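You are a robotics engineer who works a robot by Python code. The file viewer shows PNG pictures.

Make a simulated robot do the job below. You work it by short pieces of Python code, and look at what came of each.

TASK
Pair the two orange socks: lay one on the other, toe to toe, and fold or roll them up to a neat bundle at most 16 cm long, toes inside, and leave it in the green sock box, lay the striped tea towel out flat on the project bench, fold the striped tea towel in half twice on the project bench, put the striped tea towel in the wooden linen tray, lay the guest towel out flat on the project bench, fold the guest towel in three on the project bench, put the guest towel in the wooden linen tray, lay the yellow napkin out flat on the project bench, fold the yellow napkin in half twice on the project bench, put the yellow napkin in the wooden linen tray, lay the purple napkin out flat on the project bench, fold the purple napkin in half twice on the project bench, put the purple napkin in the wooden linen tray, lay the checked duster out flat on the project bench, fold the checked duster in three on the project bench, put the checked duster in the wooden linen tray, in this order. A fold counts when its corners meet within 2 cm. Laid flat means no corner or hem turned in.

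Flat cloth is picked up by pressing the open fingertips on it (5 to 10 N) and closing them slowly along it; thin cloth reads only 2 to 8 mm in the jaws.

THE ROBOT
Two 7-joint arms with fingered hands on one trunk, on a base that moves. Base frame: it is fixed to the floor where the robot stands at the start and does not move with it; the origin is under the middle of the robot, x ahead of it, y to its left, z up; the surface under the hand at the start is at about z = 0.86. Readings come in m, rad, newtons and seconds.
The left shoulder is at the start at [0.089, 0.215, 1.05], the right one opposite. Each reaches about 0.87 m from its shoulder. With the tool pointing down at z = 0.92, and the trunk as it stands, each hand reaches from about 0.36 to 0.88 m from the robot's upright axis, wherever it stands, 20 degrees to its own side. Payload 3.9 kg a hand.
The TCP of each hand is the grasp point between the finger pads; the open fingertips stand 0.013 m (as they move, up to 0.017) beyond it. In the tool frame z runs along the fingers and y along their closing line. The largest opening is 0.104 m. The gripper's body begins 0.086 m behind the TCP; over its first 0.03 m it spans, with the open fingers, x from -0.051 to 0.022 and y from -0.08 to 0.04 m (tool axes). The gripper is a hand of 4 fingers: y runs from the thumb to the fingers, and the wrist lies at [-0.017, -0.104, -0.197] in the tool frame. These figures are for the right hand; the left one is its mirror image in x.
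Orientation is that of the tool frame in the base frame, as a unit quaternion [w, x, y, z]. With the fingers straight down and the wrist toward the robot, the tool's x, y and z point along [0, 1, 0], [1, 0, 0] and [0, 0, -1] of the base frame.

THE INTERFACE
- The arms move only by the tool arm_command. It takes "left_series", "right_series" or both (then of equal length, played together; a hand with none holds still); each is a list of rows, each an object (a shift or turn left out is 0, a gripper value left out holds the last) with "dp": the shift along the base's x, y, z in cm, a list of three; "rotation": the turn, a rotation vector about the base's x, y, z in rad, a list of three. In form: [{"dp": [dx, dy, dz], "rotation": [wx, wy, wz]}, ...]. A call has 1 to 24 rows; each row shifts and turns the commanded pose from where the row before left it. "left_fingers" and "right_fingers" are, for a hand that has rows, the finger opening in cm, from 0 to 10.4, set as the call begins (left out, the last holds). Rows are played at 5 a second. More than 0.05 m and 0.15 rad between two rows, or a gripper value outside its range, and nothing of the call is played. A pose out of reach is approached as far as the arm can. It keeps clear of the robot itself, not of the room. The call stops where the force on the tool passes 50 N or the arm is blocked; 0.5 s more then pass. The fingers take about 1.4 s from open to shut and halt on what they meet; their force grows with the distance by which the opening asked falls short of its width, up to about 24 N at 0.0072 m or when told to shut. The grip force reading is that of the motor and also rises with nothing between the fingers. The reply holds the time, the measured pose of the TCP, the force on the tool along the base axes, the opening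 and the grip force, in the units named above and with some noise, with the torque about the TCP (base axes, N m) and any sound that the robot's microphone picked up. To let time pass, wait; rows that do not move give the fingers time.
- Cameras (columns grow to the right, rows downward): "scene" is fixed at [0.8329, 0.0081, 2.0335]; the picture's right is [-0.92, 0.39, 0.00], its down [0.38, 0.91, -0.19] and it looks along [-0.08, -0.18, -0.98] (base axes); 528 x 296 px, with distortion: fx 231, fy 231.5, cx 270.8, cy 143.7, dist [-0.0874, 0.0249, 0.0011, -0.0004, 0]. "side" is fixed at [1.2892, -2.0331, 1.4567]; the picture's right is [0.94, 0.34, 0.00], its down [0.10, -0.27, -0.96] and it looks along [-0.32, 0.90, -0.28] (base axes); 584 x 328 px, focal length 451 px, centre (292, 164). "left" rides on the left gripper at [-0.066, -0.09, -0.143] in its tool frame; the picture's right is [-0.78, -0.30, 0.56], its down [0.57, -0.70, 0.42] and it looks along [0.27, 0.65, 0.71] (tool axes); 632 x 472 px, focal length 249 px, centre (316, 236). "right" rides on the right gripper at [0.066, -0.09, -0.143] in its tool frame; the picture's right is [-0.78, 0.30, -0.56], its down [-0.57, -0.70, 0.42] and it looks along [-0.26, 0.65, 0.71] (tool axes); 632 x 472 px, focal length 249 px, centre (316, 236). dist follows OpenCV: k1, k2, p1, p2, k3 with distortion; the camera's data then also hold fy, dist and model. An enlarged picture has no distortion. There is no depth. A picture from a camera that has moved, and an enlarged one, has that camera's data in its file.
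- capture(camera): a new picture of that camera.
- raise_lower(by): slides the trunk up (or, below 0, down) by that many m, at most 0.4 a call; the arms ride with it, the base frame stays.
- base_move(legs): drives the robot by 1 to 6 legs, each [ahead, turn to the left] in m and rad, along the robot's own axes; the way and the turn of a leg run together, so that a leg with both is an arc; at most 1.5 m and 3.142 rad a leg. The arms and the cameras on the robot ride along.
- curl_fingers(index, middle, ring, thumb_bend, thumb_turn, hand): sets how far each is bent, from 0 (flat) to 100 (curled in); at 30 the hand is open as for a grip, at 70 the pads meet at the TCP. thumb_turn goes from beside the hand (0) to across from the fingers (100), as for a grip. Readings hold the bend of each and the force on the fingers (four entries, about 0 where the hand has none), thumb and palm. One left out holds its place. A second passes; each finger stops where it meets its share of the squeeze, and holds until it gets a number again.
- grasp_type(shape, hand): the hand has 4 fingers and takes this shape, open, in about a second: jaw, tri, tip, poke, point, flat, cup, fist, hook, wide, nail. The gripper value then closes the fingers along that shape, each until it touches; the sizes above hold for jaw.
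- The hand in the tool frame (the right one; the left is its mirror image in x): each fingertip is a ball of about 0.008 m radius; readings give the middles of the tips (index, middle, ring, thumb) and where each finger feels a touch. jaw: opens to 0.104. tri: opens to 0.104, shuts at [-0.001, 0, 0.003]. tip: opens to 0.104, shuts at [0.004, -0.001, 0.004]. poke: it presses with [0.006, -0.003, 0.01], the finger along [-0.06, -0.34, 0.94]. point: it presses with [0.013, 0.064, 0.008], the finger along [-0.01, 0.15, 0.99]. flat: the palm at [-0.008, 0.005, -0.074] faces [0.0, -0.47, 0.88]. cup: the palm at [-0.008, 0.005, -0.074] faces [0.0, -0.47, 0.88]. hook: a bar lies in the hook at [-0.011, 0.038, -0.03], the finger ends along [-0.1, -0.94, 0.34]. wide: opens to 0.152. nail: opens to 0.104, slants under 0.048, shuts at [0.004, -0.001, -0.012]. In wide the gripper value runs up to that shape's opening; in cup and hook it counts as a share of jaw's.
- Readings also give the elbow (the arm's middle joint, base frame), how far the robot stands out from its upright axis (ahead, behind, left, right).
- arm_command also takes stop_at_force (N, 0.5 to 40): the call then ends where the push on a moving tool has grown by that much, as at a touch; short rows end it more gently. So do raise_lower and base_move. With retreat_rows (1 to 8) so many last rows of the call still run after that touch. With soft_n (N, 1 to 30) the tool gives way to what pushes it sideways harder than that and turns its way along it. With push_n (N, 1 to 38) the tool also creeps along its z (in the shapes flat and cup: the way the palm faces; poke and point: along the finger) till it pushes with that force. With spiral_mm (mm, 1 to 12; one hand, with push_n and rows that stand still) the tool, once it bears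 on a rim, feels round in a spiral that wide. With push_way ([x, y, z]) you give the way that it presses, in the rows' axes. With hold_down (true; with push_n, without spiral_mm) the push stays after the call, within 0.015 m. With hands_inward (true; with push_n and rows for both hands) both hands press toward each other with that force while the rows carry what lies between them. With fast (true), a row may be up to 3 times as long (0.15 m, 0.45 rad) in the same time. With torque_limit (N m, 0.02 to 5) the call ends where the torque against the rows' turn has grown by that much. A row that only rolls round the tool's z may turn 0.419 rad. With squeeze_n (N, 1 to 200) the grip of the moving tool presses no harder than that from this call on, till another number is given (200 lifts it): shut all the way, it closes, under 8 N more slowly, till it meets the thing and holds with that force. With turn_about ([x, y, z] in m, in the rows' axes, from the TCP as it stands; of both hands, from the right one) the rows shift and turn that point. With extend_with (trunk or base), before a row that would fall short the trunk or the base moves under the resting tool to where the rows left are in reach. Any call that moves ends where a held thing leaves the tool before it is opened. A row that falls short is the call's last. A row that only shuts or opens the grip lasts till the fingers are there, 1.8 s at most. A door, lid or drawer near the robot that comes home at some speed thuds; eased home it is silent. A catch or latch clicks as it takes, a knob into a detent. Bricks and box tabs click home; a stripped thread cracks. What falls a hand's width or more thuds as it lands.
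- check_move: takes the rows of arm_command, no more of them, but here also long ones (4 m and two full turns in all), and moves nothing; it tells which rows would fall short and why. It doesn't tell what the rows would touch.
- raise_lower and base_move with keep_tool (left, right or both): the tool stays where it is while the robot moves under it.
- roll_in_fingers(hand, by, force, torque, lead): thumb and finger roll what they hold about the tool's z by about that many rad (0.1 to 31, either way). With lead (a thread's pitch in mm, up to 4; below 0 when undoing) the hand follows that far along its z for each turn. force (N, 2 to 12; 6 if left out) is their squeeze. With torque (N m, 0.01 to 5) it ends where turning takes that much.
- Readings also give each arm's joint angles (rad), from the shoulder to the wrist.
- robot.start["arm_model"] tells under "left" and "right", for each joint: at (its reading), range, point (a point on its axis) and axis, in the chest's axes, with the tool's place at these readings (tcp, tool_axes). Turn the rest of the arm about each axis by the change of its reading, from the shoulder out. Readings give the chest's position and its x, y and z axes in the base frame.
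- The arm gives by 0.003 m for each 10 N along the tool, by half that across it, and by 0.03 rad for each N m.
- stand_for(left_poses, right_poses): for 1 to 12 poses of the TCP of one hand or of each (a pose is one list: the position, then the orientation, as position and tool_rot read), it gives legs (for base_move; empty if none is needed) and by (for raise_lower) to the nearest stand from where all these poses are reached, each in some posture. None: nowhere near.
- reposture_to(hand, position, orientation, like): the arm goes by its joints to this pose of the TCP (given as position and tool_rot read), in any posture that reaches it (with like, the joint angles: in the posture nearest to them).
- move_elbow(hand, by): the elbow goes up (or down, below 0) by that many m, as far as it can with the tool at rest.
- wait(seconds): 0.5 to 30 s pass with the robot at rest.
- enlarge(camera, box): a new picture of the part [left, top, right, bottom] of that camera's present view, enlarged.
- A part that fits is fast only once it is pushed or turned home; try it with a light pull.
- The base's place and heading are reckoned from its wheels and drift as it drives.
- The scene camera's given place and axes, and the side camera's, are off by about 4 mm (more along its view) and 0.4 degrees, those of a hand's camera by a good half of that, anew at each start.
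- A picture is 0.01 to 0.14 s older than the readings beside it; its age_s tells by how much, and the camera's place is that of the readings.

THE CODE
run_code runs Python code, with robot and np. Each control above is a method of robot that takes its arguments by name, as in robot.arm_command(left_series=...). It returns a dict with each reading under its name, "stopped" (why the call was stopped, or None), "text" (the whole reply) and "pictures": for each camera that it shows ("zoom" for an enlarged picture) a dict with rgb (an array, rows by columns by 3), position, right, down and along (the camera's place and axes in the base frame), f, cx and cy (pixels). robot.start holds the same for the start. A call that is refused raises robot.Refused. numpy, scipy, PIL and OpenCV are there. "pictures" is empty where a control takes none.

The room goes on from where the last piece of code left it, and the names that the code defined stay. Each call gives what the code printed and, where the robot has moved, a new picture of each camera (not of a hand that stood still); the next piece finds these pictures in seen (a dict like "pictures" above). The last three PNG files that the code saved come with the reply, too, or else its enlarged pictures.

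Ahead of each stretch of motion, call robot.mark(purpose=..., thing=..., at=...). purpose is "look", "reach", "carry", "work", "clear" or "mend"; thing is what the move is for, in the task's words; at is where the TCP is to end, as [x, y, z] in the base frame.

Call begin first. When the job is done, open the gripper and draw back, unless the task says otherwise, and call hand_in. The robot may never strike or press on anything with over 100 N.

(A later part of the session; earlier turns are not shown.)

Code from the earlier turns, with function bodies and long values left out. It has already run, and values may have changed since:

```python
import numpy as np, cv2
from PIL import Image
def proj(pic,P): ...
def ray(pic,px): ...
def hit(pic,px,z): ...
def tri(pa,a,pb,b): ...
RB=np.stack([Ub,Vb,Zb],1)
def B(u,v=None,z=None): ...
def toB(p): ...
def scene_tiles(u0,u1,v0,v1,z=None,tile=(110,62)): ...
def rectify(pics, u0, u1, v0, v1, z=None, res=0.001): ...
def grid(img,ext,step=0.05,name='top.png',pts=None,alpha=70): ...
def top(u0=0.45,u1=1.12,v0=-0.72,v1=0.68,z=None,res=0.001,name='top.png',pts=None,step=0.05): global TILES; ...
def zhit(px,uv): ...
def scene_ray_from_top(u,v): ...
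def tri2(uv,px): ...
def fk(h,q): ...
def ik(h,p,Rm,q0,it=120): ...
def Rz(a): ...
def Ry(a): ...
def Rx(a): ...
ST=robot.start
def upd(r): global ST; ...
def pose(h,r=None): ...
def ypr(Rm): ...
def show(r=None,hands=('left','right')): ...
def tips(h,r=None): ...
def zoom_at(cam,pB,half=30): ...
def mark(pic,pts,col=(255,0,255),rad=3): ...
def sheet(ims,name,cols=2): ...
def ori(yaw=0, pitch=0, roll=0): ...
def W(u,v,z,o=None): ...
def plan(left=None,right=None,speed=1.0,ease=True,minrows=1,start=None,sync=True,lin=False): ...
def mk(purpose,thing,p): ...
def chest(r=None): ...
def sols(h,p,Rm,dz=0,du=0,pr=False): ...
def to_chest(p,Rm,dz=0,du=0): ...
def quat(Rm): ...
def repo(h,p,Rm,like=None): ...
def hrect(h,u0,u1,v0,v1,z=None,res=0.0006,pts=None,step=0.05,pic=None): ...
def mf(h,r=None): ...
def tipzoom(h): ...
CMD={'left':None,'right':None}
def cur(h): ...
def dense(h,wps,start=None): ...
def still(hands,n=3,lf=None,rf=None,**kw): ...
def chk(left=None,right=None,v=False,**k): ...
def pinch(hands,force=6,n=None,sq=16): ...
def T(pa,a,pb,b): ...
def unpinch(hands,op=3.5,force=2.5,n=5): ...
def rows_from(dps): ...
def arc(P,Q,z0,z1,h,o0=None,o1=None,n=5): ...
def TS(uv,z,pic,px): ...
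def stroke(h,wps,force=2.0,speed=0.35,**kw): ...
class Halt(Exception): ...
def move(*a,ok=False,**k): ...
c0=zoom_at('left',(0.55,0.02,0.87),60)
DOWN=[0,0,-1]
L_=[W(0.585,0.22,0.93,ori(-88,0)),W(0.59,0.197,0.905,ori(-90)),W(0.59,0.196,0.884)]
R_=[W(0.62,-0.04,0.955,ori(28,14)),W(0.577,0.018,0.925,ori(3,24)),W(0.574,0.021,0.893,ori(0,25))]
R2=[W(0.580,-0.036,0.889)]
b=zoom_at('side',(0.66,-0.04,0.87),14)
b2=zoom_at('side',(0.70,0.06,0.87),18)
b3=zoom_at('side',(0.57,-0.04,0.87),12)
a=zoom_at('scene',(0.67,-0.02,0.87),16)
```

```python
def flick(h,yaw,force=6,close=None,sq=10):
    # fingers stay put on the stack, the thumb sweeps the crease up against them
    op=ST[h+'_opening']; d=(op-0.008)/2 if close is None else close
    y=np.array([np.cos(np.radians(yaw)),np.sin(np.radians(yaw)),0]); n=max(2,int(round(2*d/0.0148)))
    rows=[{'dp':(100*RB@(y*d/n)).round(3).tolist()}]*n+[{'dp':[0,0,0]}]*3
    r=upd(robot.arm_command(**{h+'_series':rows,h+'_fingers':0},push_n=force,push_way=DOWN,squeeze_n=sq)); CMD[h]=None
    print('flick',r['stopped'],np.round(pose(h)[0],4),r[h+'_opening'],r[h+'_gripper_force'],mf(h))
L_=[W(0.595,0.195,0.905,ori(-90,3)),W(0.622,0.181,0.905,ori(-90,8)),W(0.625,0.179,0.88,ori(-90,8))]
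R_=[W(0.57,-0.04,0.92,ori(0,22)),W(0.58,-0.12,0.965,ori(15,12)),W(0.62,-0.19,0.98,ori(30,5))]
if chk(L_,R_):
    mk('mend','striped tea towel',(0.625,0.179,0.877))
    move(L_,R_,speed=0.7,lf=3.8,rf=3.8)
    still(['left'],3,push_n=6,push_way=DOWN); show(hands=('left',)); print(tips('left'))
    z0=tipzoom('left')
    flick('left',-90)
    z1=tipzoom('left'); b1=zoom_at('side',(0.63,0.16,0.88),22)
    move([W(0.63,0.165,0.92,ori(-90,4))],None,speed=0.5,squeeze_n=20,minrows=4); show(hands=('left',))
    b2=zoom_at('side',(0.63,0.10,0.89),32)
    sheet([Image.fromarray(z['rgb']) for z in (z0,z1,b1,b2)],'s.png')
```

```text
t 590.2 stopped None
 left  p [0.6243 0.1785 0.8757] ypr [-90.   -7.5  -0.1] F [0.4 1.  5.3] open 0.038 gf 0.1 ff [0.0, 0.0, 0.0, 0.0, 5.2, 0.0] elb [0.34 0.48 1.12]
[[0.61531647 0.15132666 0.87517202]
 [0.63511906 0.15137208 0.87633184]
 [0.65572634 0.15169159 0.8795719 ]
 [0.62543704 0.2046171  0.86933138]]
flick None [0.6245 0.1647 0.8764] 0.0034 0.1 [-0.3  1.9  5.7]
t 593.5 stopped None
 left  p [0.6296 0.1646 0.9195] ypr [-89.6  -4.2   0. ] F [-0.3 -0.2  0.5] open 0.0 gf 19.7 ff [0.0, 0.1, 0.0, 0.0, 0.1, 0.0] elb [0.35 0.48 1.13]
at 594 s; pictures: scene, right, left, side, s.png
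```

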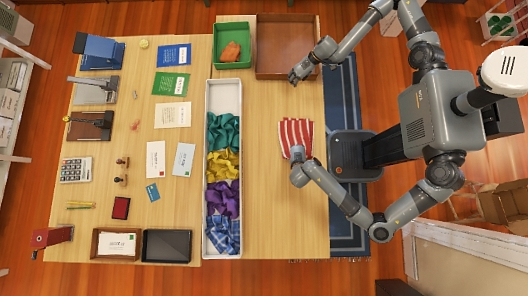

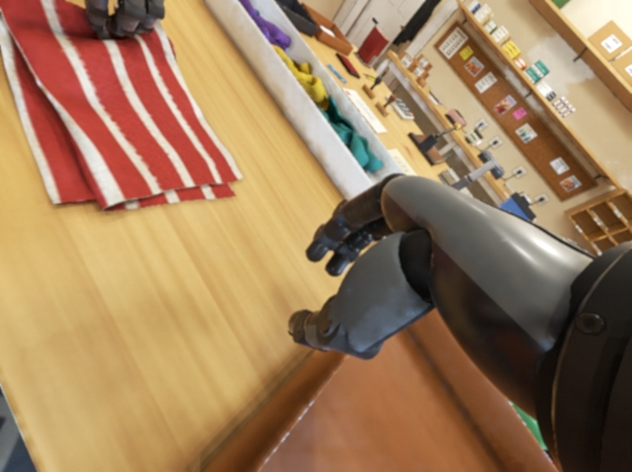

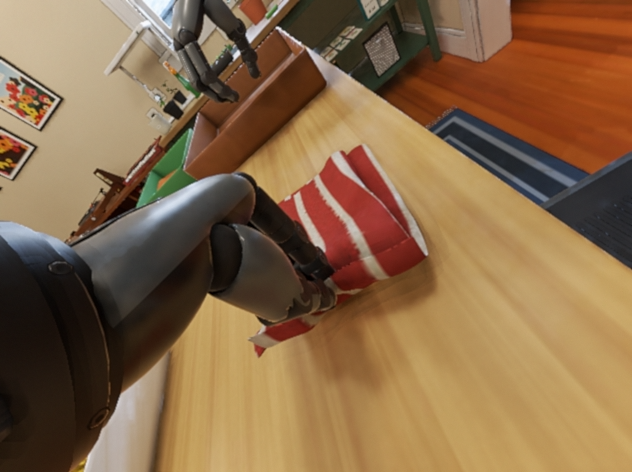

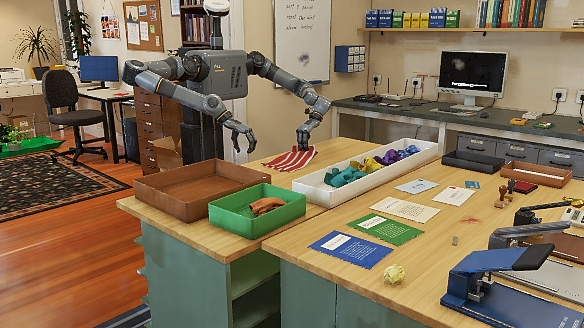

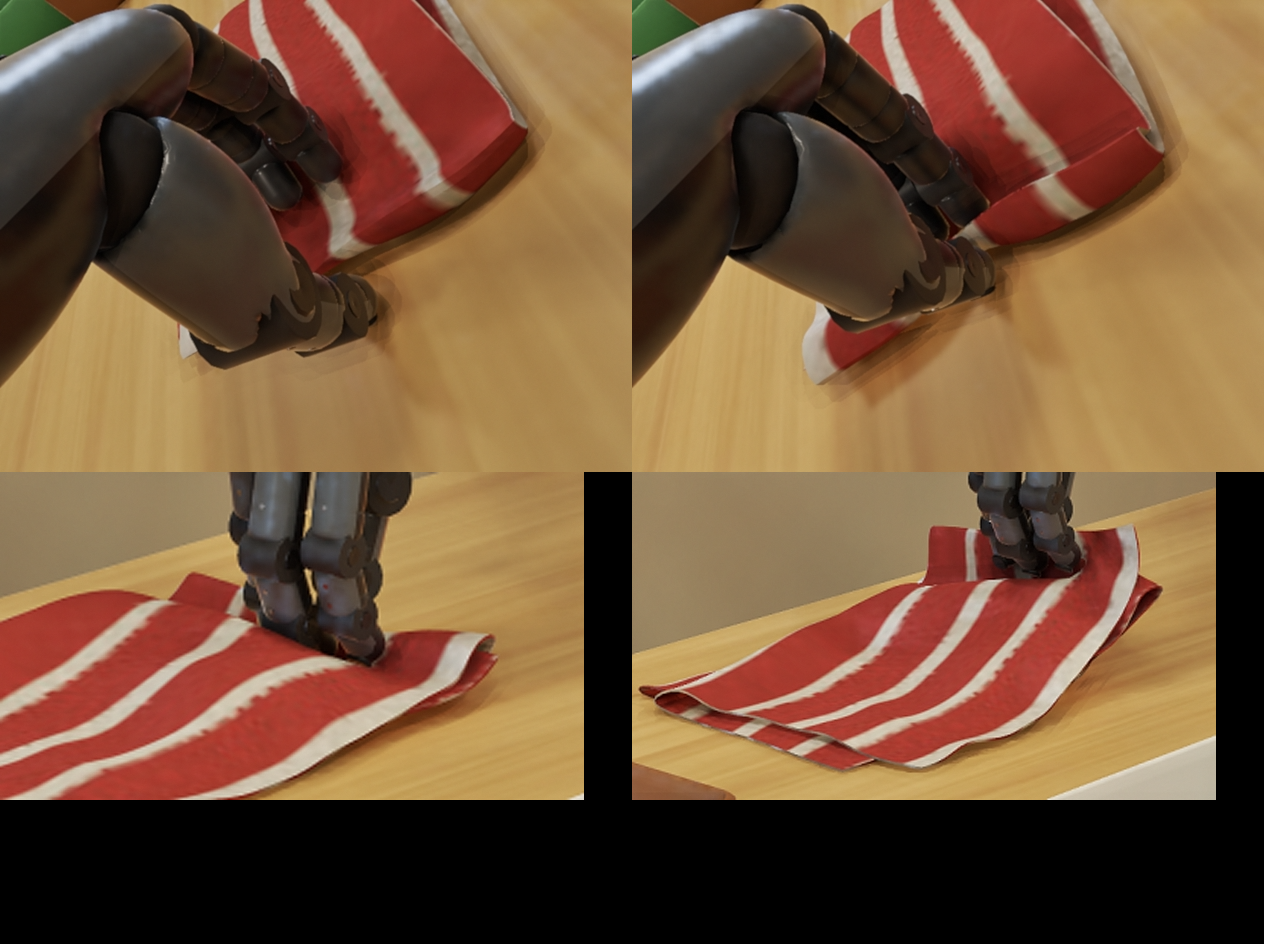

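```python
b=zoom_at('side',(0.68,0.16,0.91),14); c=zoom_at('left',(0.69,0.17,0.91),50); c2=zoom_at('left',(0.57,0.165,0.915),60); d=zoom_at('right',(0.62,0.05,0.89),110)
sheet([Image.fromarray(z['rgb']) for z in (b,c,c2,d)],'s.png')
img,ext=top(0.47,0.82,-0.15,0.3,res=0.0005)
```

```text
at 594 s; pictures: s.png, top.png
```

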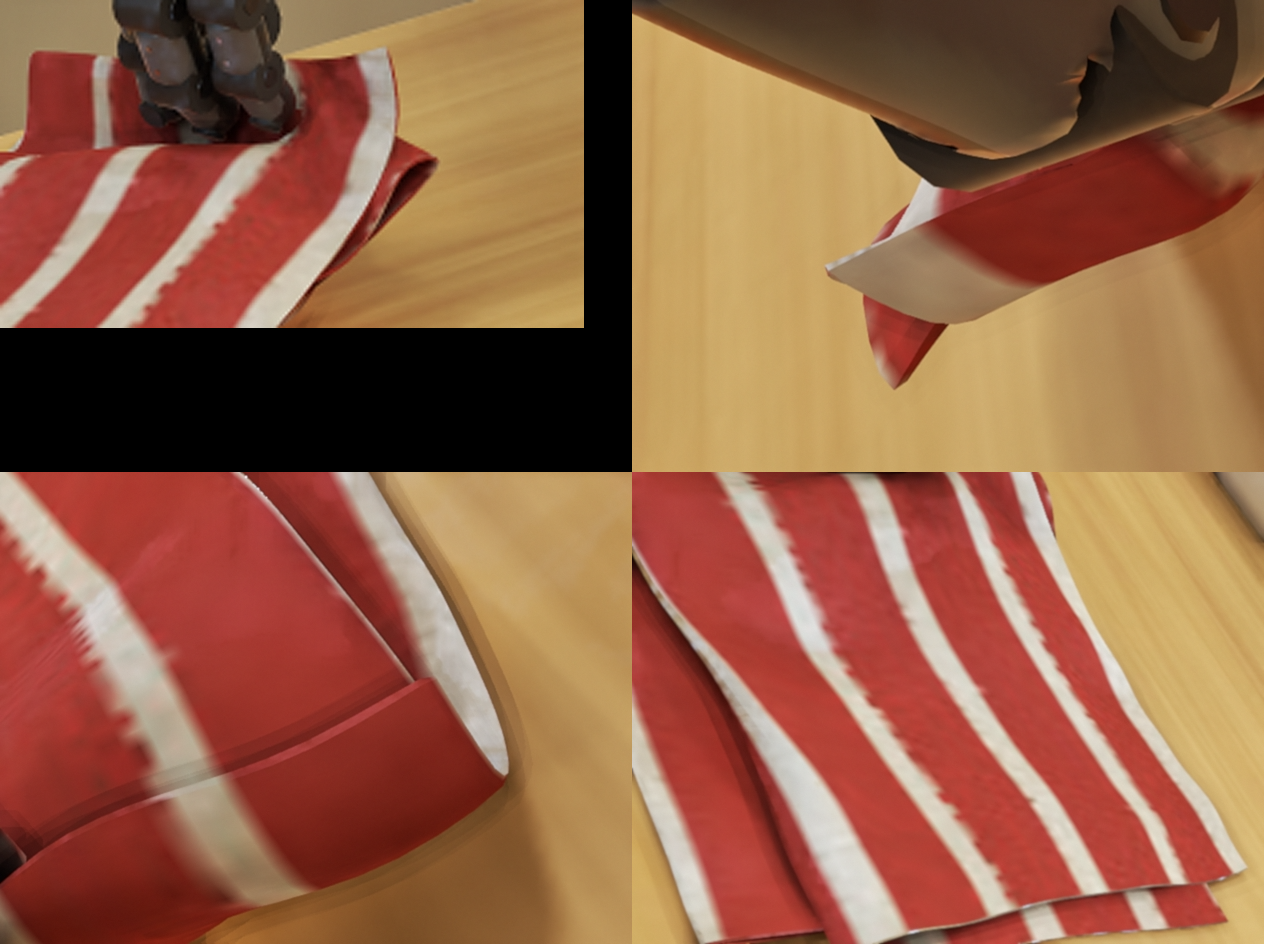

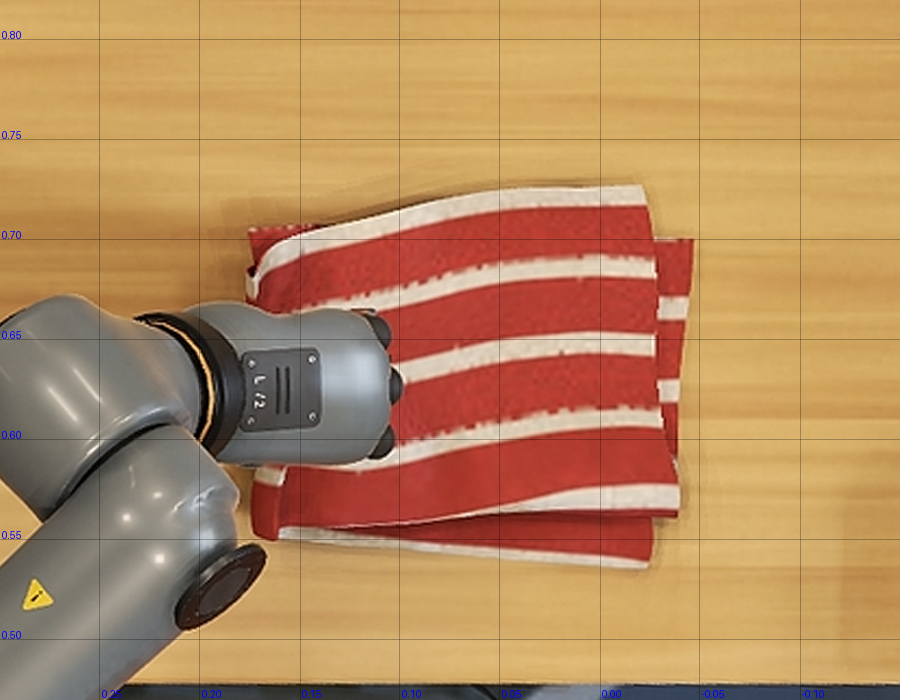

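```python
L_=[W(0.628,0.178,0.90,ori(-90,14)),W(0.626,0.197,0.884,ori(-90,24))]
L2=[W(0.626,0.225,0.895,ori(-90,22)),W(0.635,0.27,0.94,ori(-75,12)),W(0.66,0.30,0.965,ori(-55,5))]
if chk(L_+L2,None):
    mk('mend','striped tea towel',L_[-1][0])
    move(L_,None,speed=0.5,minrows=5)
    still(['left'],3,lf=2.0)
    move(L2,None,speed=0.8,hold=1); show(hands=('left',))
    img,ext=top(0.47,0.82,-0.15,0.3,res=0.0005)
    b=zoom_at('side',(0.64,0.07,0.88),32); c=zoom_at('left',(0.63,0.10,0.87),110); d=zoom_at('right',(0.62,0.03,0.87),110)
    sheet([Image.fromarray(z['rgb']) for z in (b,c,d)],'s.png')
```

```text
t 598.8 stopped None
 left  p [0.6593 0.3003 0.9658] ypr [-54.8  -5.3  -0.1] F [ 0.4 -0.2  0.8] open 0.0214 gf 0.0 ff [0.1, 0.0, 0.1, 0.0, 0.0, 0.0] elb [0.29 0.55 1.18]
at 599 s; pictures: scene, left, side, top.png, s.png
```

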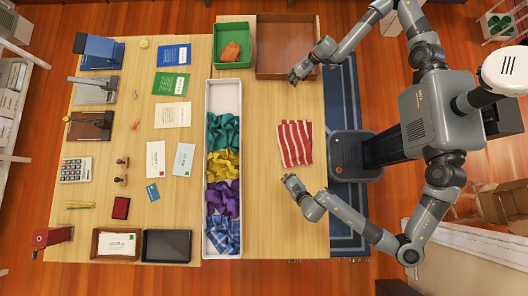

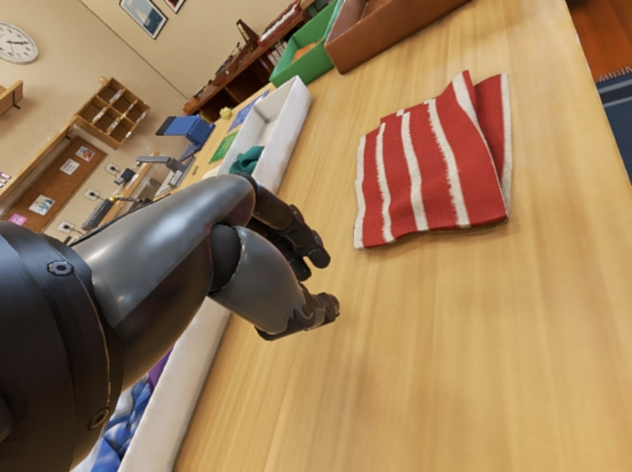

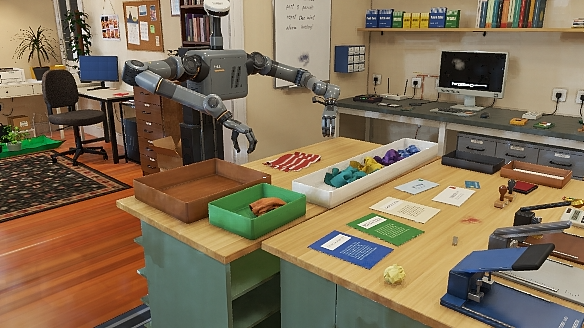

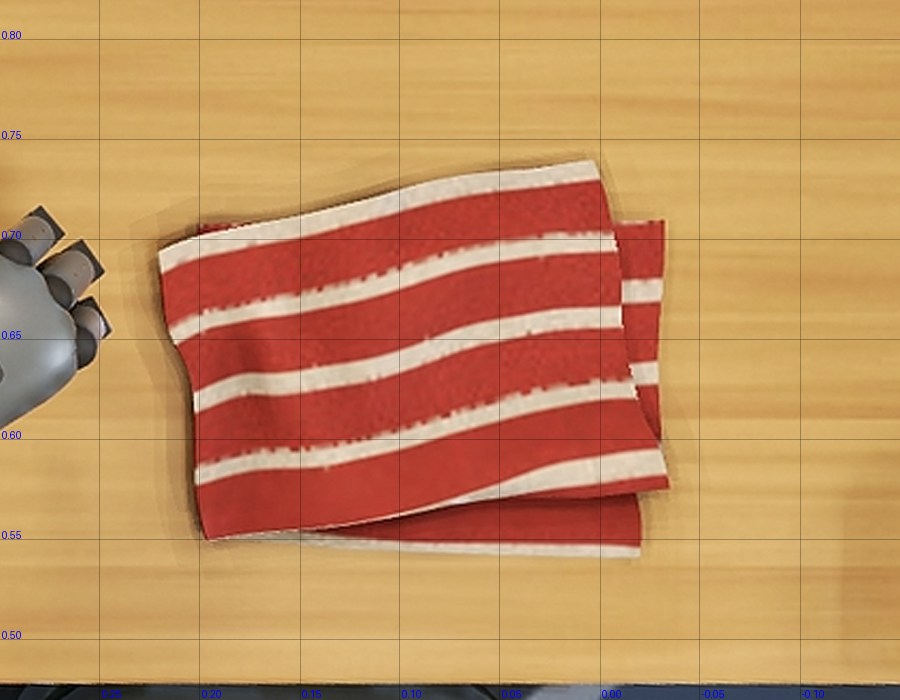

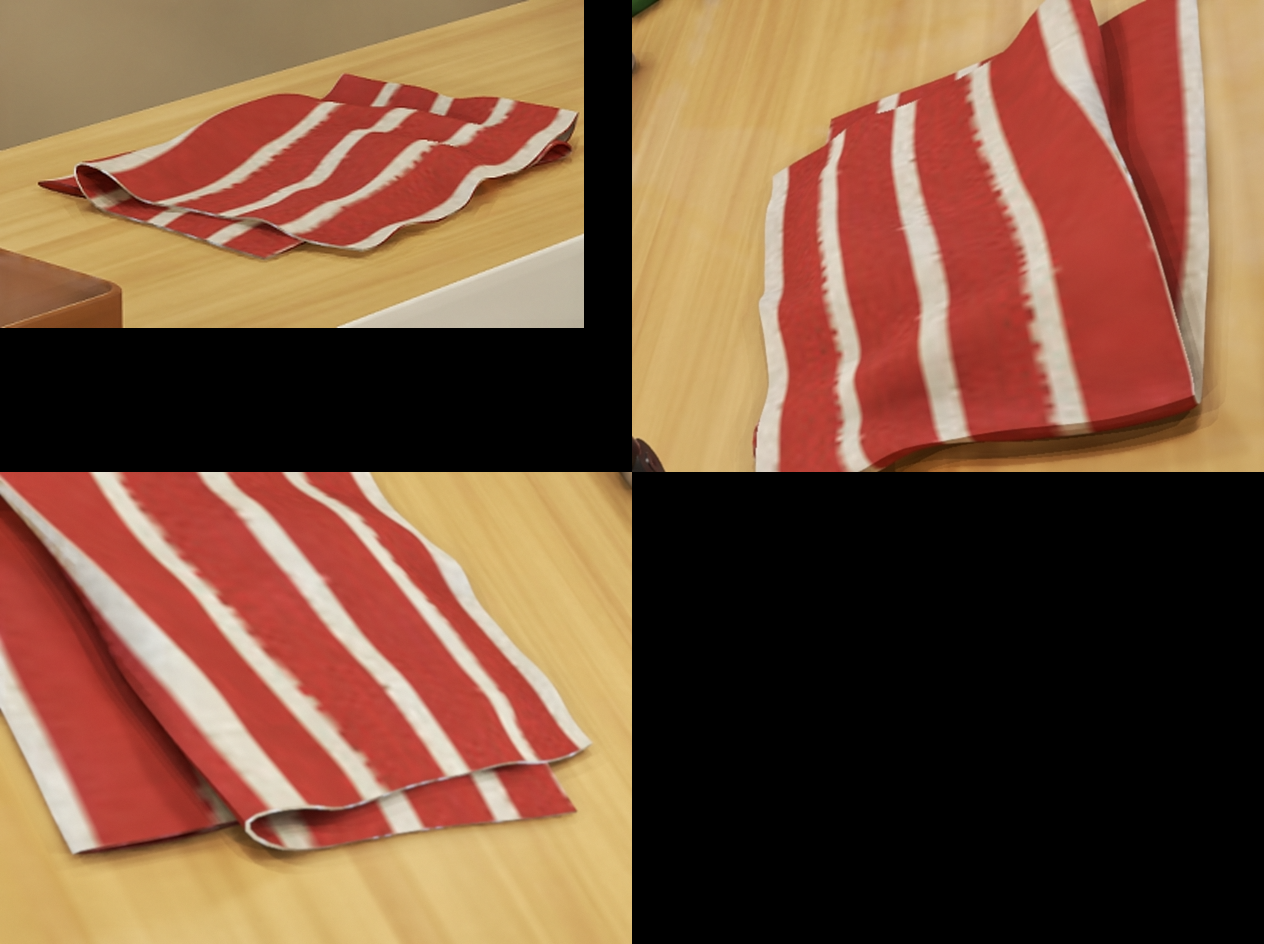

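```python
def tcp_for(h,contact,o,op,digit='fingers',zs=0.8615):
    # TCP so that the finger row's middle (or the thumb) rests on the point
    y=op/200+0.009; off=np.array([0,y,0.004]) if digit=='fingers' else np.array([0,-y,0.0025])
    return np.array([contact[0],contact[1],zs+0.008])-o@off
oR=ori(5,-22); oL=ori(-90,-5)
pR=tcp_for('right',(0.728,0.024),oR,4.5); pL=tcp_for('left',(0.578,0.175),oL,2.1,zs=0.866)
L_=[W(0.61,0.235,0.94,ori(-80,0)),(pL+[0,0.002,0.025],oL),(pL+[0,0,0.004],oL)]
R_=[W(0.68,-0.05,0.955,ori(15,-10)),(pR+[0,-0.003,0.025],oR),(pR+[0,0,0.003],oR)]
R2=[(pR+[-0.003,-0.02,0],oR),(pR+[-0.01,-0.033,0],oR),(pR+[-0.034,-0.031,0],oR)]
print(pL,pR)
if chk(L_+[L_[-1]]*3,R_+R2):
    mk('mend','striped tea towel',R2[-1][0])
    move(L_,R_,speed=0.8,rf=4.5)
    still(['left'],4,push_n=6,push_way=DOWN,hold_down=True)
    still(['right'],3,push_n=3,push_way=DOWN); show()
    dz=pose('right')[0][2]-pR[2]
    stroke('right',[(p+[0,0,dz],o) for p,o in R2],force=3,speed=0.2,push_way=DOWN); show()
    img,ext=top(0.47,0.82,-0.15,0.3,res=0.0005)
    b=zoom_at('side',(0.64,0.07,0.88),32); c=robot.capture(camera='left')['pictures']['left']; d=tipzoom('right')
    sheet([Image.fromarray(z['rgb']) for z in (b,c,d)],'s.png')
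```

```text
[0.578      0.19407717 0.87968432] [0.70039757 0.0215851  0.88500884]
t 602.9 stopped None
 left  p [0.577  0.1944 0.8766] ypr [-90.1   4.8  -0. ] F [0.1 0.2 7. ] open 0.0202 gf 0.0 ff [0.0, 0.0, 0.1, 0.1, 0.0, 0.0] elb [0.33 0.5  1.14]
 right p [0.6991 0.022  0.8842] ypr [ 5.4 21.7  0.5] F [ 0.7 -0.6  1.8] open 0.0443 gf 0.1 ff [0.0, 0.0, 0.0, 0.0, 0.0, 0.0] elb [ 0.42 -0.24  1.15]
t 604.8 stopped None
 left  p [0.5771 0.1947 0.8768] ypr [-90.1   4.8  -0. ] F [0.2 1.  8. ] open 0.0189 gf 0.2 ff [0.0, 0.0, 0.0, 0.0, 0.0, 0.0] elb [0.33 0.5  1.14]
 right p [ 0.6668 -0.0084  0.8838] ypr [ 5.2 21.8  0.3] F [1.1 0.5 2.4] open 0.0455 gf 0.0 ff [0.0, 0.0, 0.1, 0.0, 0.0, 0.1] elb [ 0.4  -0.28  1.14]
at 605 s; pictures: scene, right, left, side, top.png, s.png
```

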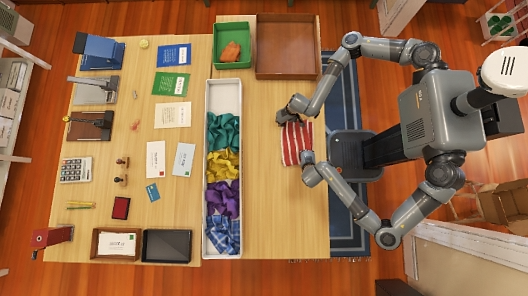

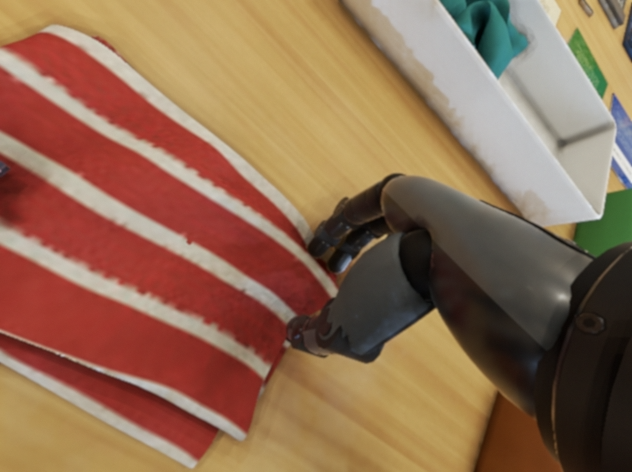

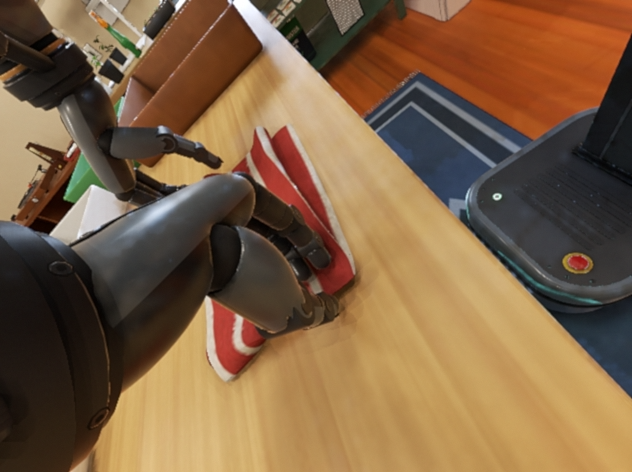

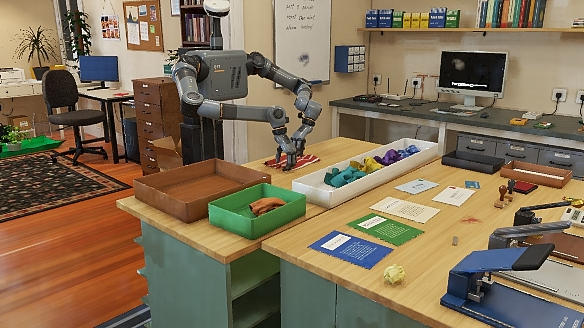

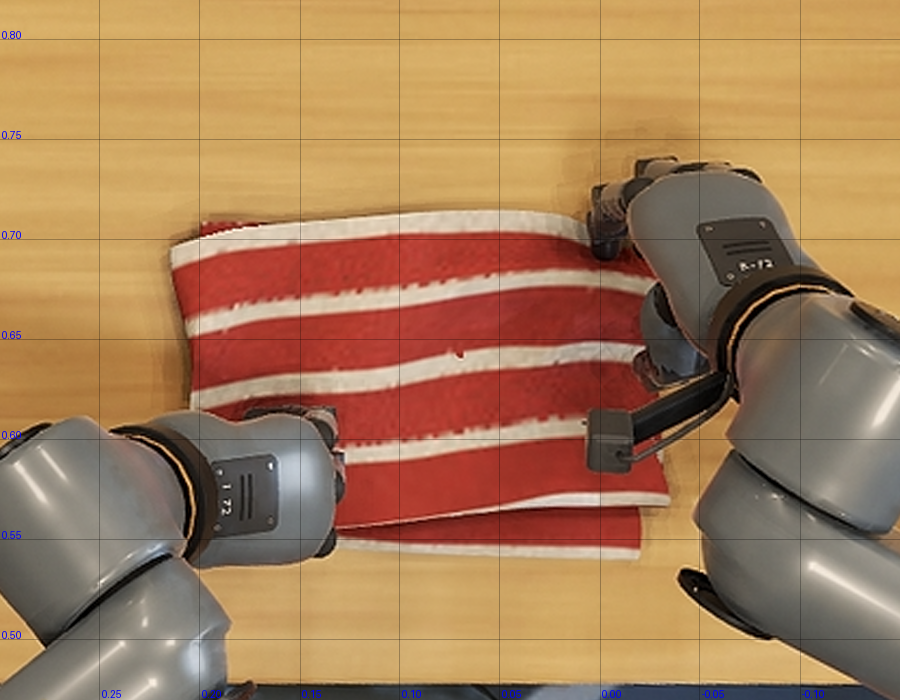

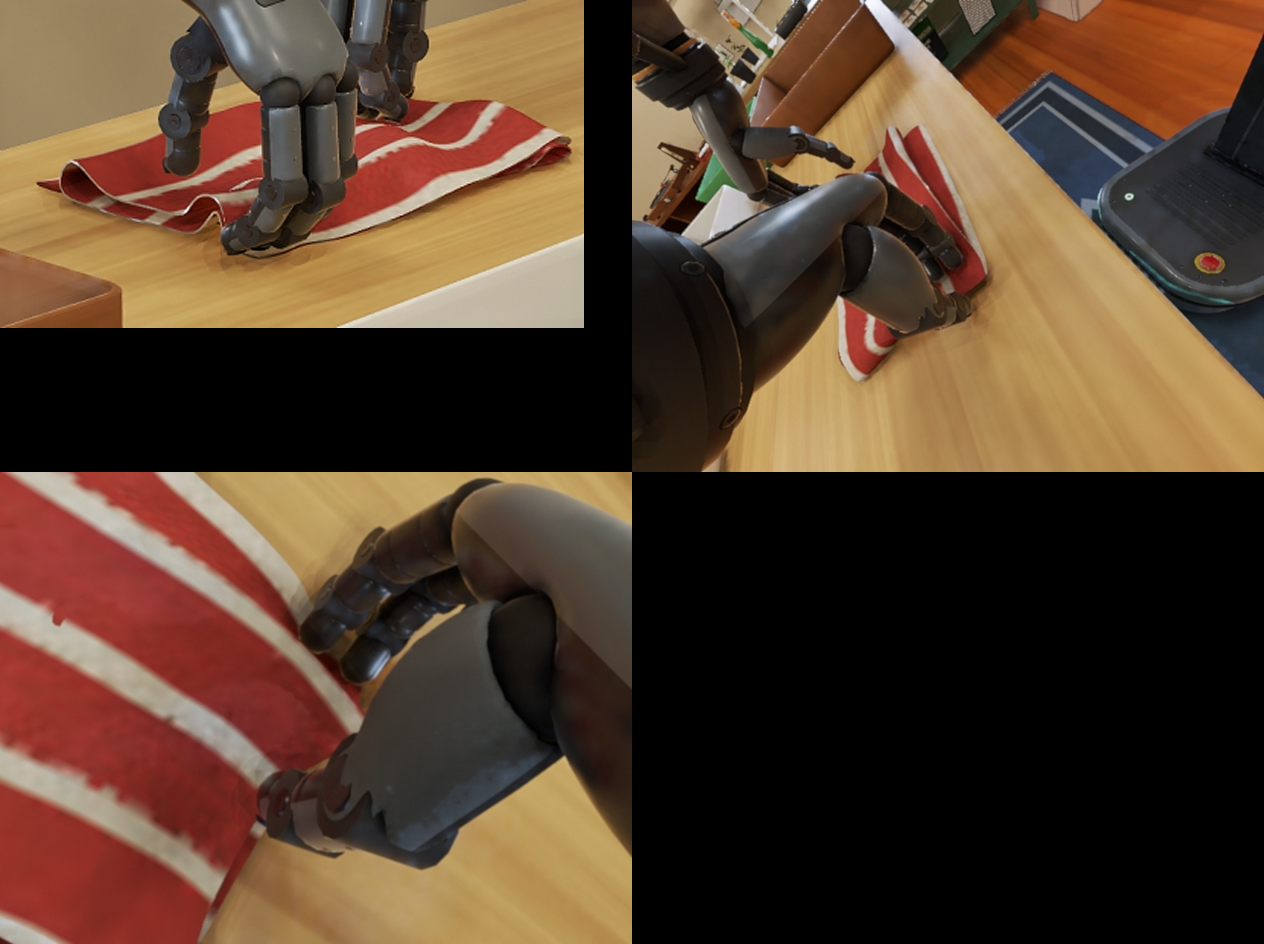

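```python
R_=[W(0.667,-0.008,0.90,ori(5,-20)),W(0.62,-0.002,0.912,ori(2,-8)),W(0.585,0.002,0.895,ori(0,-2)),W(0.578,0.002,0.880,ori(0,0))]
R2=[W(0.528,0.004,0.880,ori(0,0))]
if chk(None,R_+R2):
    mk('mend','striped tea towel',R2[-1][0])
    move(None,R_,speed=0.7,rf=5.4); show(hands=('right',))
    z0=tipzoom('right')
    move(None,R2,speed=0.25,hold=1); show()
    img,ext=top(0.47,0.82,-0.15,0.3,res=0.0005)
    b=zoom_at('side',(0.62,0.03,0.88),28); c=zoom_at('left',(0.56,0.0,0.87),60); d=tipzoom('right')
    sheet([Image.fromarray(z['rgb']) for z in (z0,d,b,c)],'s.png')
```

```text
t 607.1 stopped None
 right p [0.5813 0.0009 0.8796] ypr [ 0.2  0.6 -0.4] F [ 0.7 -0.6  0.3] open 0.0538 gf 0.0 ff [0.0, 0.1, 0.1, 0.1, 0.1, 0.0] elb [ 0.34 -0.33  1.11]
t 608.5 stopped None
 left  p [0.5772 0.1948 0.8756] ypr [-90.1   4.7  -0. ] F [-0.5 -0.2  6.3] open 0.0148 gf 0.6 ff [0.0, 0.1, 0.0, 0.0, 0.0, 0.1] elb [0.33 0.5  1.13]
 right p [0.526  0.0045 0.8807] ypr [-0.3 -0.2  0.3] F [ 0.  -0.3 -0.4] open 0.0538 gf 0.0 ff [0.0, 0.1, 0.1, 0.0, 0.1, 0.0] elb [ 0.31 -0.34  1.1 ]
at 609 s; pictures: scene, right, left, side, top.png, s.png
```

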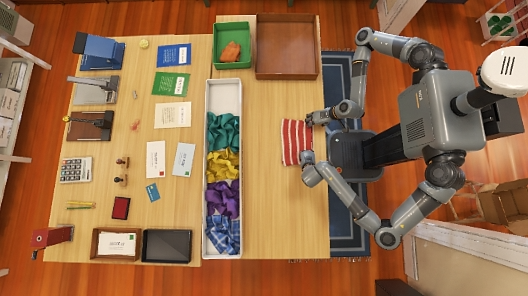

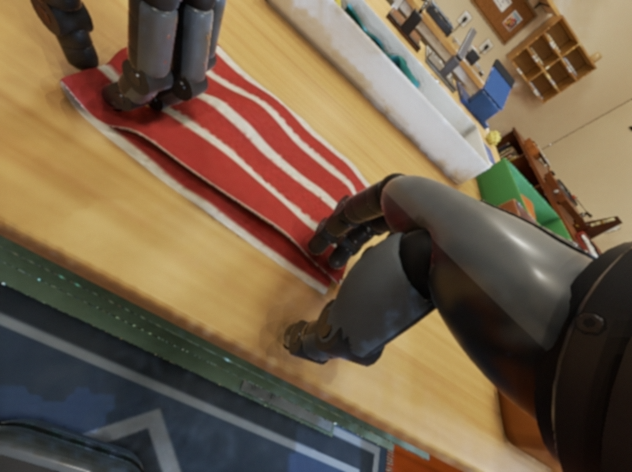

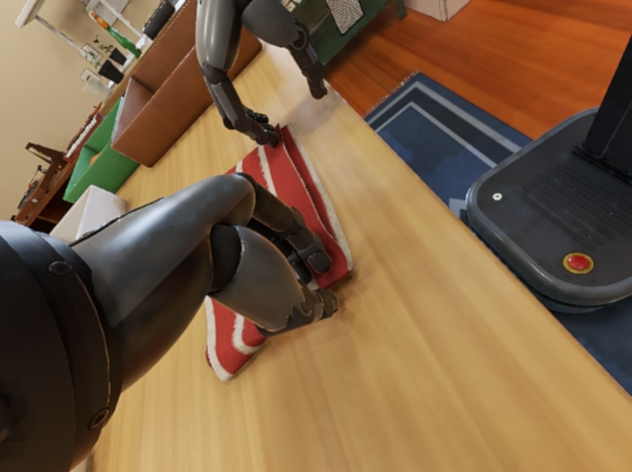

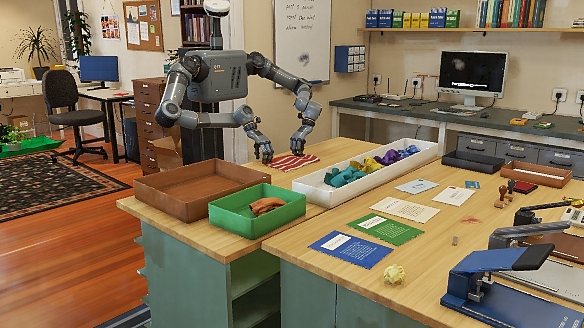

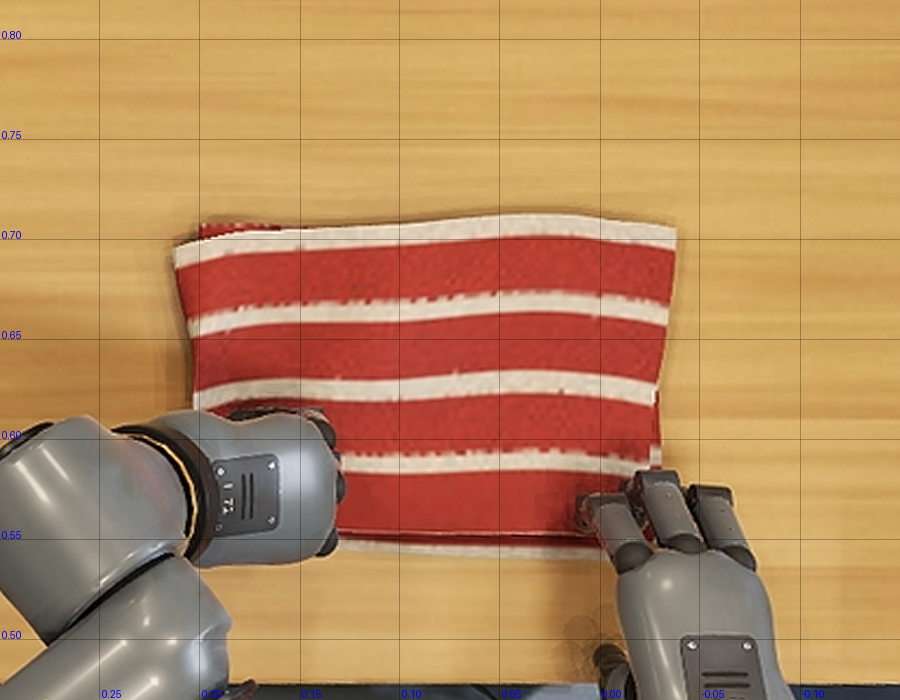

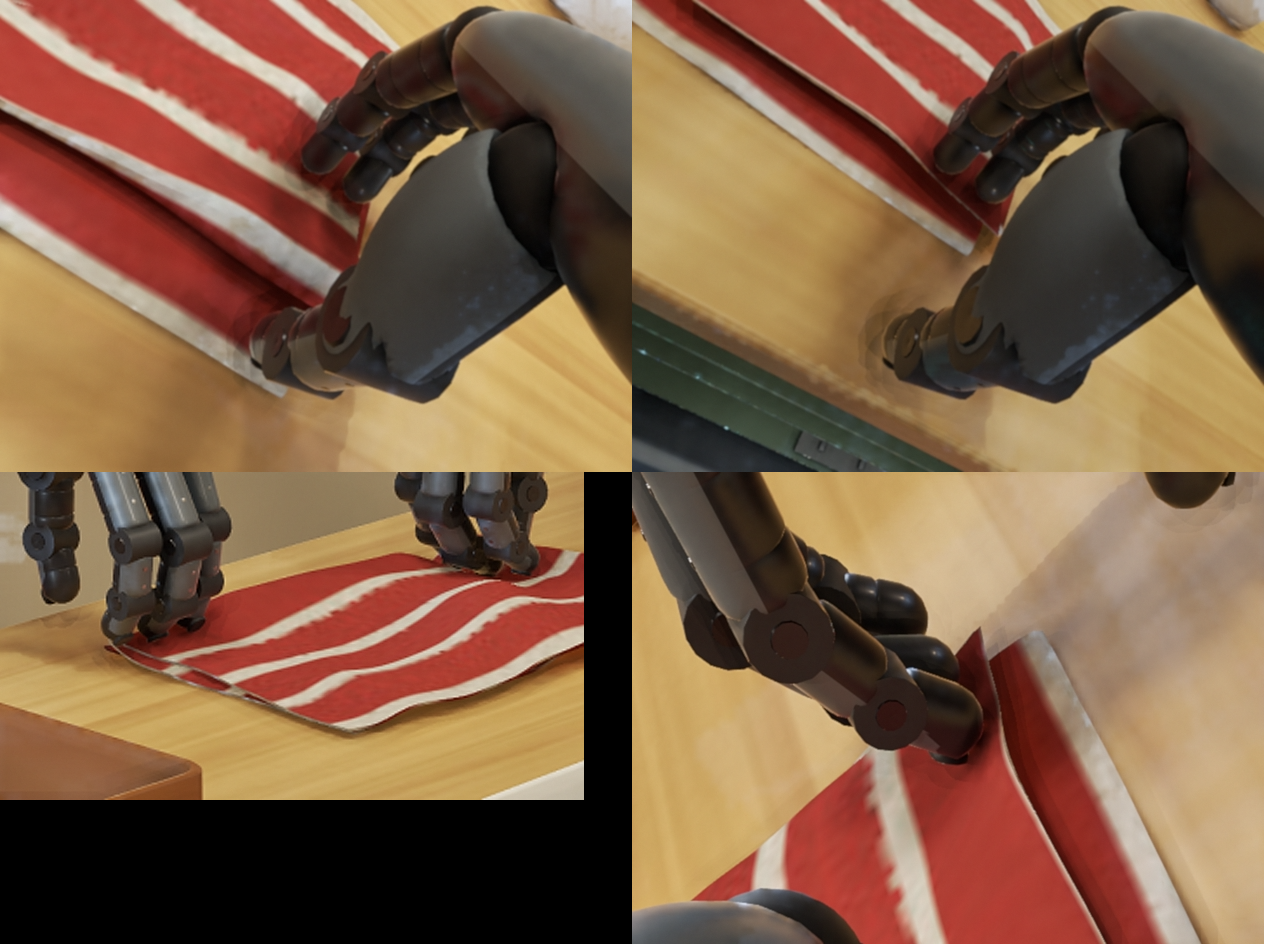

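```python
def flick2(hy,force=6,sq=10,rate=0.006,extra=4):
    a={}; op=max(ST[h+'_opening'] for h in hy); n=max(2,int(round((op-0.006)/rate)))
    for h,yaw in hy.items():
        d=(ST[h+'_opening']-0.006)/2; y=np.array([np.cos(np.radians(yaw)),np.sin(np.radians(yaw)),0])
        a[h+'_series']=[{'dp':(100*RB@(y*d/n)).round(3).tolist()}]*n+[{'dp':[0,0,0]}]*extra; a[h+'_fingers']=0
    r=upd(robot.arm_command(**a,push_n=force,push_way=DOWN,squeeze_n=sq))
    for h in hy: CMD[h]=None; print('flick',h,r['stopped'],np.round(pose(h)[0],4),r[h+'_opening'],r[h+'_gripper_force'],mf(h))
oL=ori(-12,7); oR=ori(12,7)
L_=[W(0.576,0.196,0.905,ori(-85,-3)),W(0.566,0.19,0.915,ori(-45,3)),W(0.562,0.173,0.90,oL),W(0.562,0.172,0.879,oL)]
R_=[W(0.53,0.003,0.895,ori(2,2)),W(0.548,0.003,0.903,ori(7,5)),W(0.558,0.006,0.895,oR),W(0.558,0.006,0.879,oR)]
if chk(L_,R_):
    mk('reach','striped tea towel',R_[-1][0])
    move(L_,R_,speed=0.9,lf=4.4,rf=4.4)
    still(['left','right'],3,push_n=6,push_way=DOWN); show(); print(tips('left')[[0,3]],tips('right')[[0,3]])
    y0=tipzoom('left'); z0=tipzoom('right')
    flick2({'left':-12,'right':12})
    y1=tipzoom('left'); z1=tipzoom('right'); b=zoom_at('side',(0.60,0.03,0.88),28)
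    sheet([Image.fromarray(z['rgb']) for z in (y0,z0,y1,z1,b)],'s.png')
```

```text
t 612.6 stopped None
 left  p [0.5625 0.1731 0.8775] ypr [-11.7  -6.9   0.1] F [0.2 1.7 8.1] open 0.0428 gf 0.0 ff [0.0, 0.1, 0.1, 0.1, 8.1, 0.1] elb [0.19 0.46 1.02]
 right p [0.5565 0.0066 0.8765] ypr [12.2 -6.6 -0.1] F [ 1.  -1.9  7.7] open 0.0444 gf 0.1 ff [0.1, 0.1, 0.1, 0.0, 8.3, 0.0] elb [ 0.31 -0.36  1.12]
[[0.59050422 0.15811626 0.87735317]
 [0.53361082 0.180326   0.87136576]] [[ 5.84550627e-01  2.25000406e-02  8.76213393e-01]
 [ 5.26603728e-01 -4.20878174e-05  8.70936141e-01]]
flick left None [0.5806 0.1666 0.8771] 0.0002 10.1 [-0.1 -1.   6.7]
flick right None [0.5732 0.0095 0.8758] 0.0015 9.7 [-0.4  0.2  5.5]
at 615 s; pictures: scene, right, left, side, s.png
```

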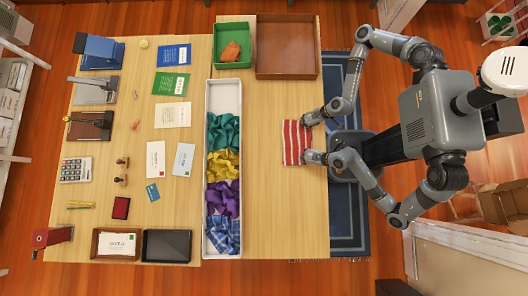

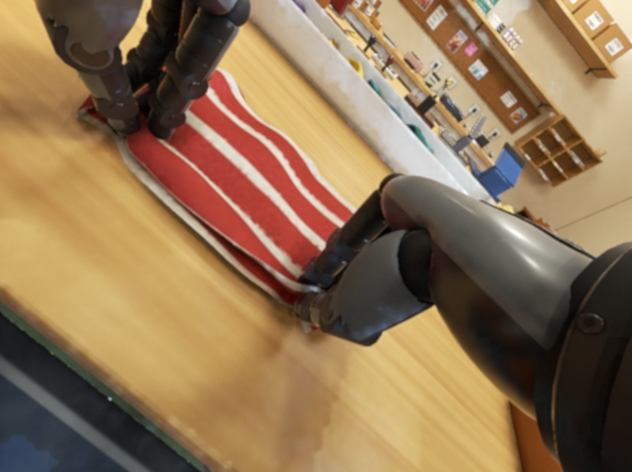

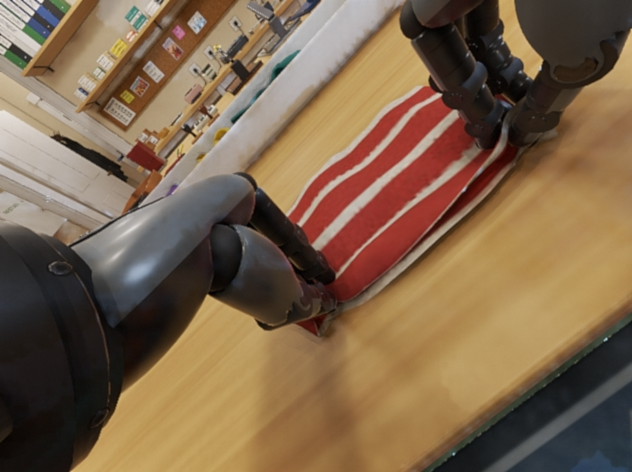

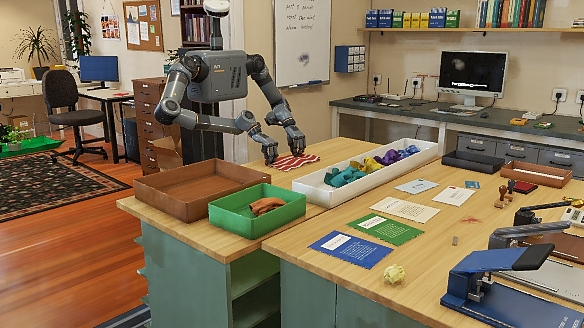

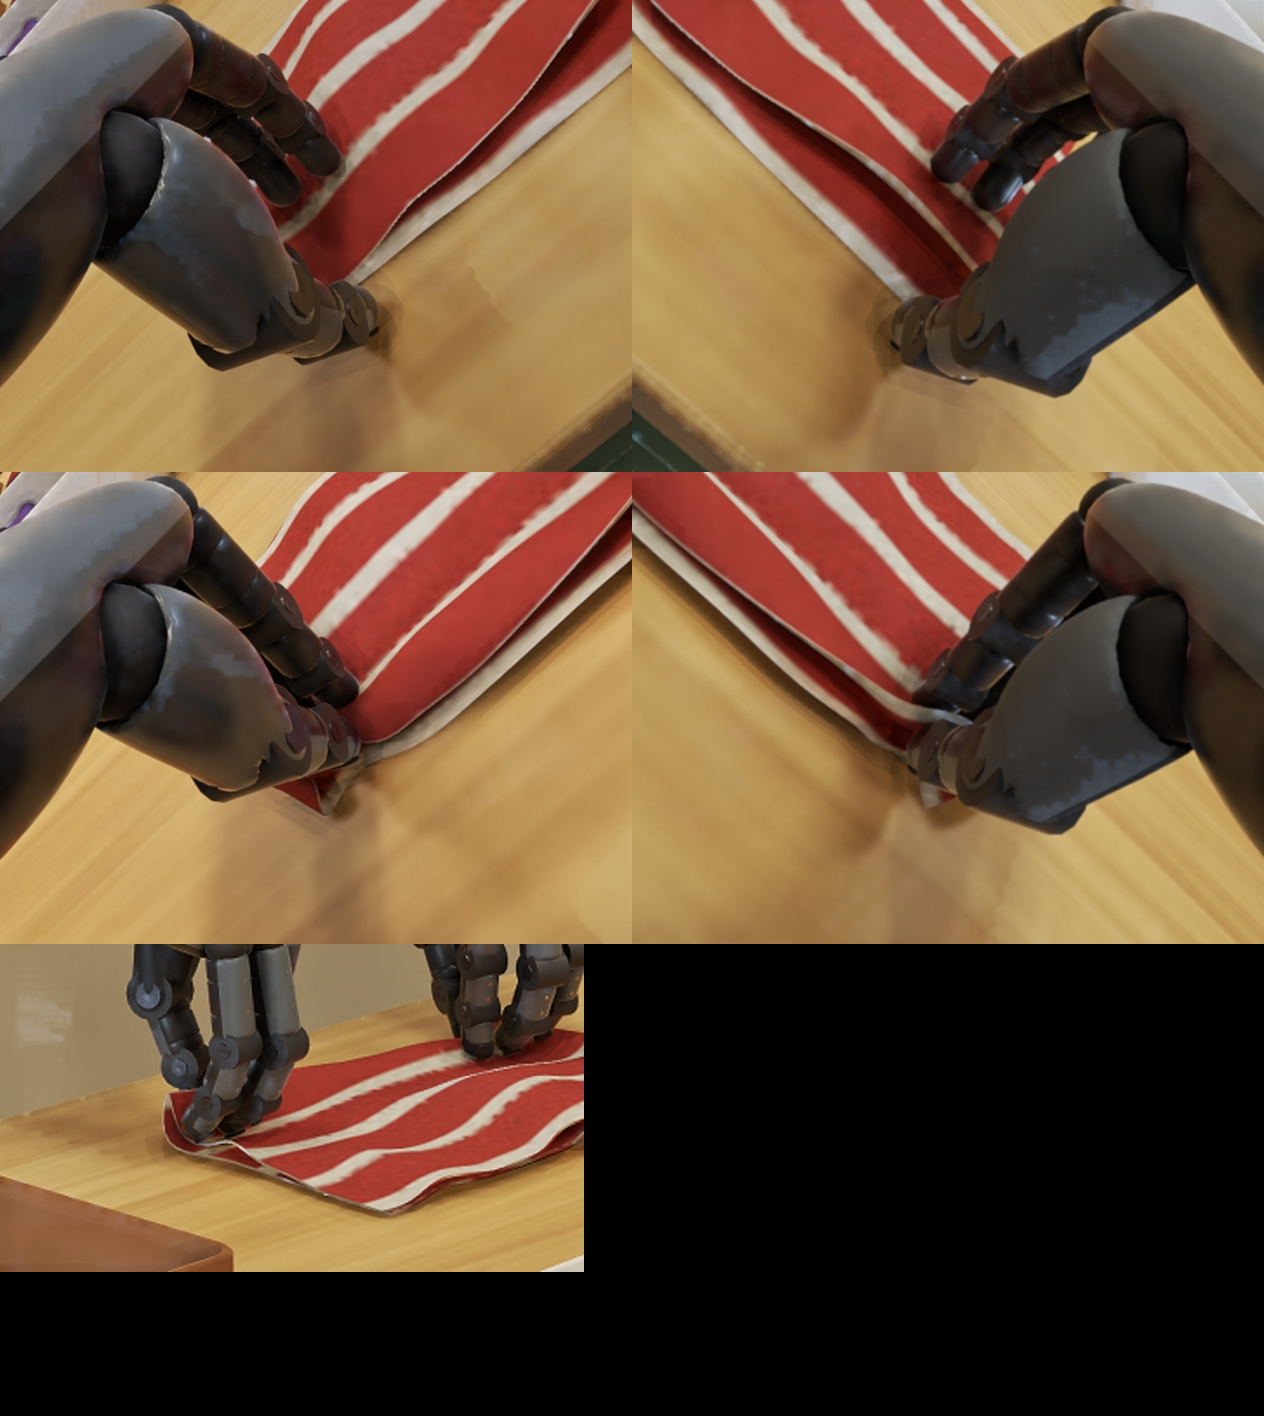

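```python
def tool_at(pt,o,off): return np.asarray(pt,float)-o@np.asarray(off,float)
def fing(op): return [0,op/200+0.009,0.004]
VL,VR=0.172,0.004
zc=0.874
seqL=[];seqR=[]
for (u,z,pit) in [(0.612,0.885,0),(0.612,zc,-3),(0.495,zc,-3),(0.492,zc+0.002,20),(0.49,zc+0.003,45)]:
    oL=ori(-12,pit); oR=ori(12,pit)
    seqL.append((tool_at((u,VL-0.006,z),oL,fing(7.0)),oL)); seqR.append((tool_at((u,VR+0.006,z),oR,fing(7.0)),oR))
seqL.append(W(0.455,VL,0.866,ori(-12,45))); seqR.append(W(0.455,VR,0.866,ori(12,45)))
print([np.round(p,3).tolist() for p,o in seqR])
print(chk(seqL,seqR,v=True))
print(ST['stands out'],toB(ST['chest position']))
c=robot.capture(camera='right')['pictures']['right']
```

```text
[[0.569, 0.001, 0.889], [0.569, 0.001, 0.88], [0.452, 0.001, 0.88], [0.45, 0.001, 0.865], [0.457, 0.003, 0.849], [0.455, 0.004, 0.866]]
15 rows: every row is in reach
True
[0.533, 0.243, 0.454, 0.483] [0.08926071 0.07158754 1.271     ]
at 615 s; pictures: scene, side
```

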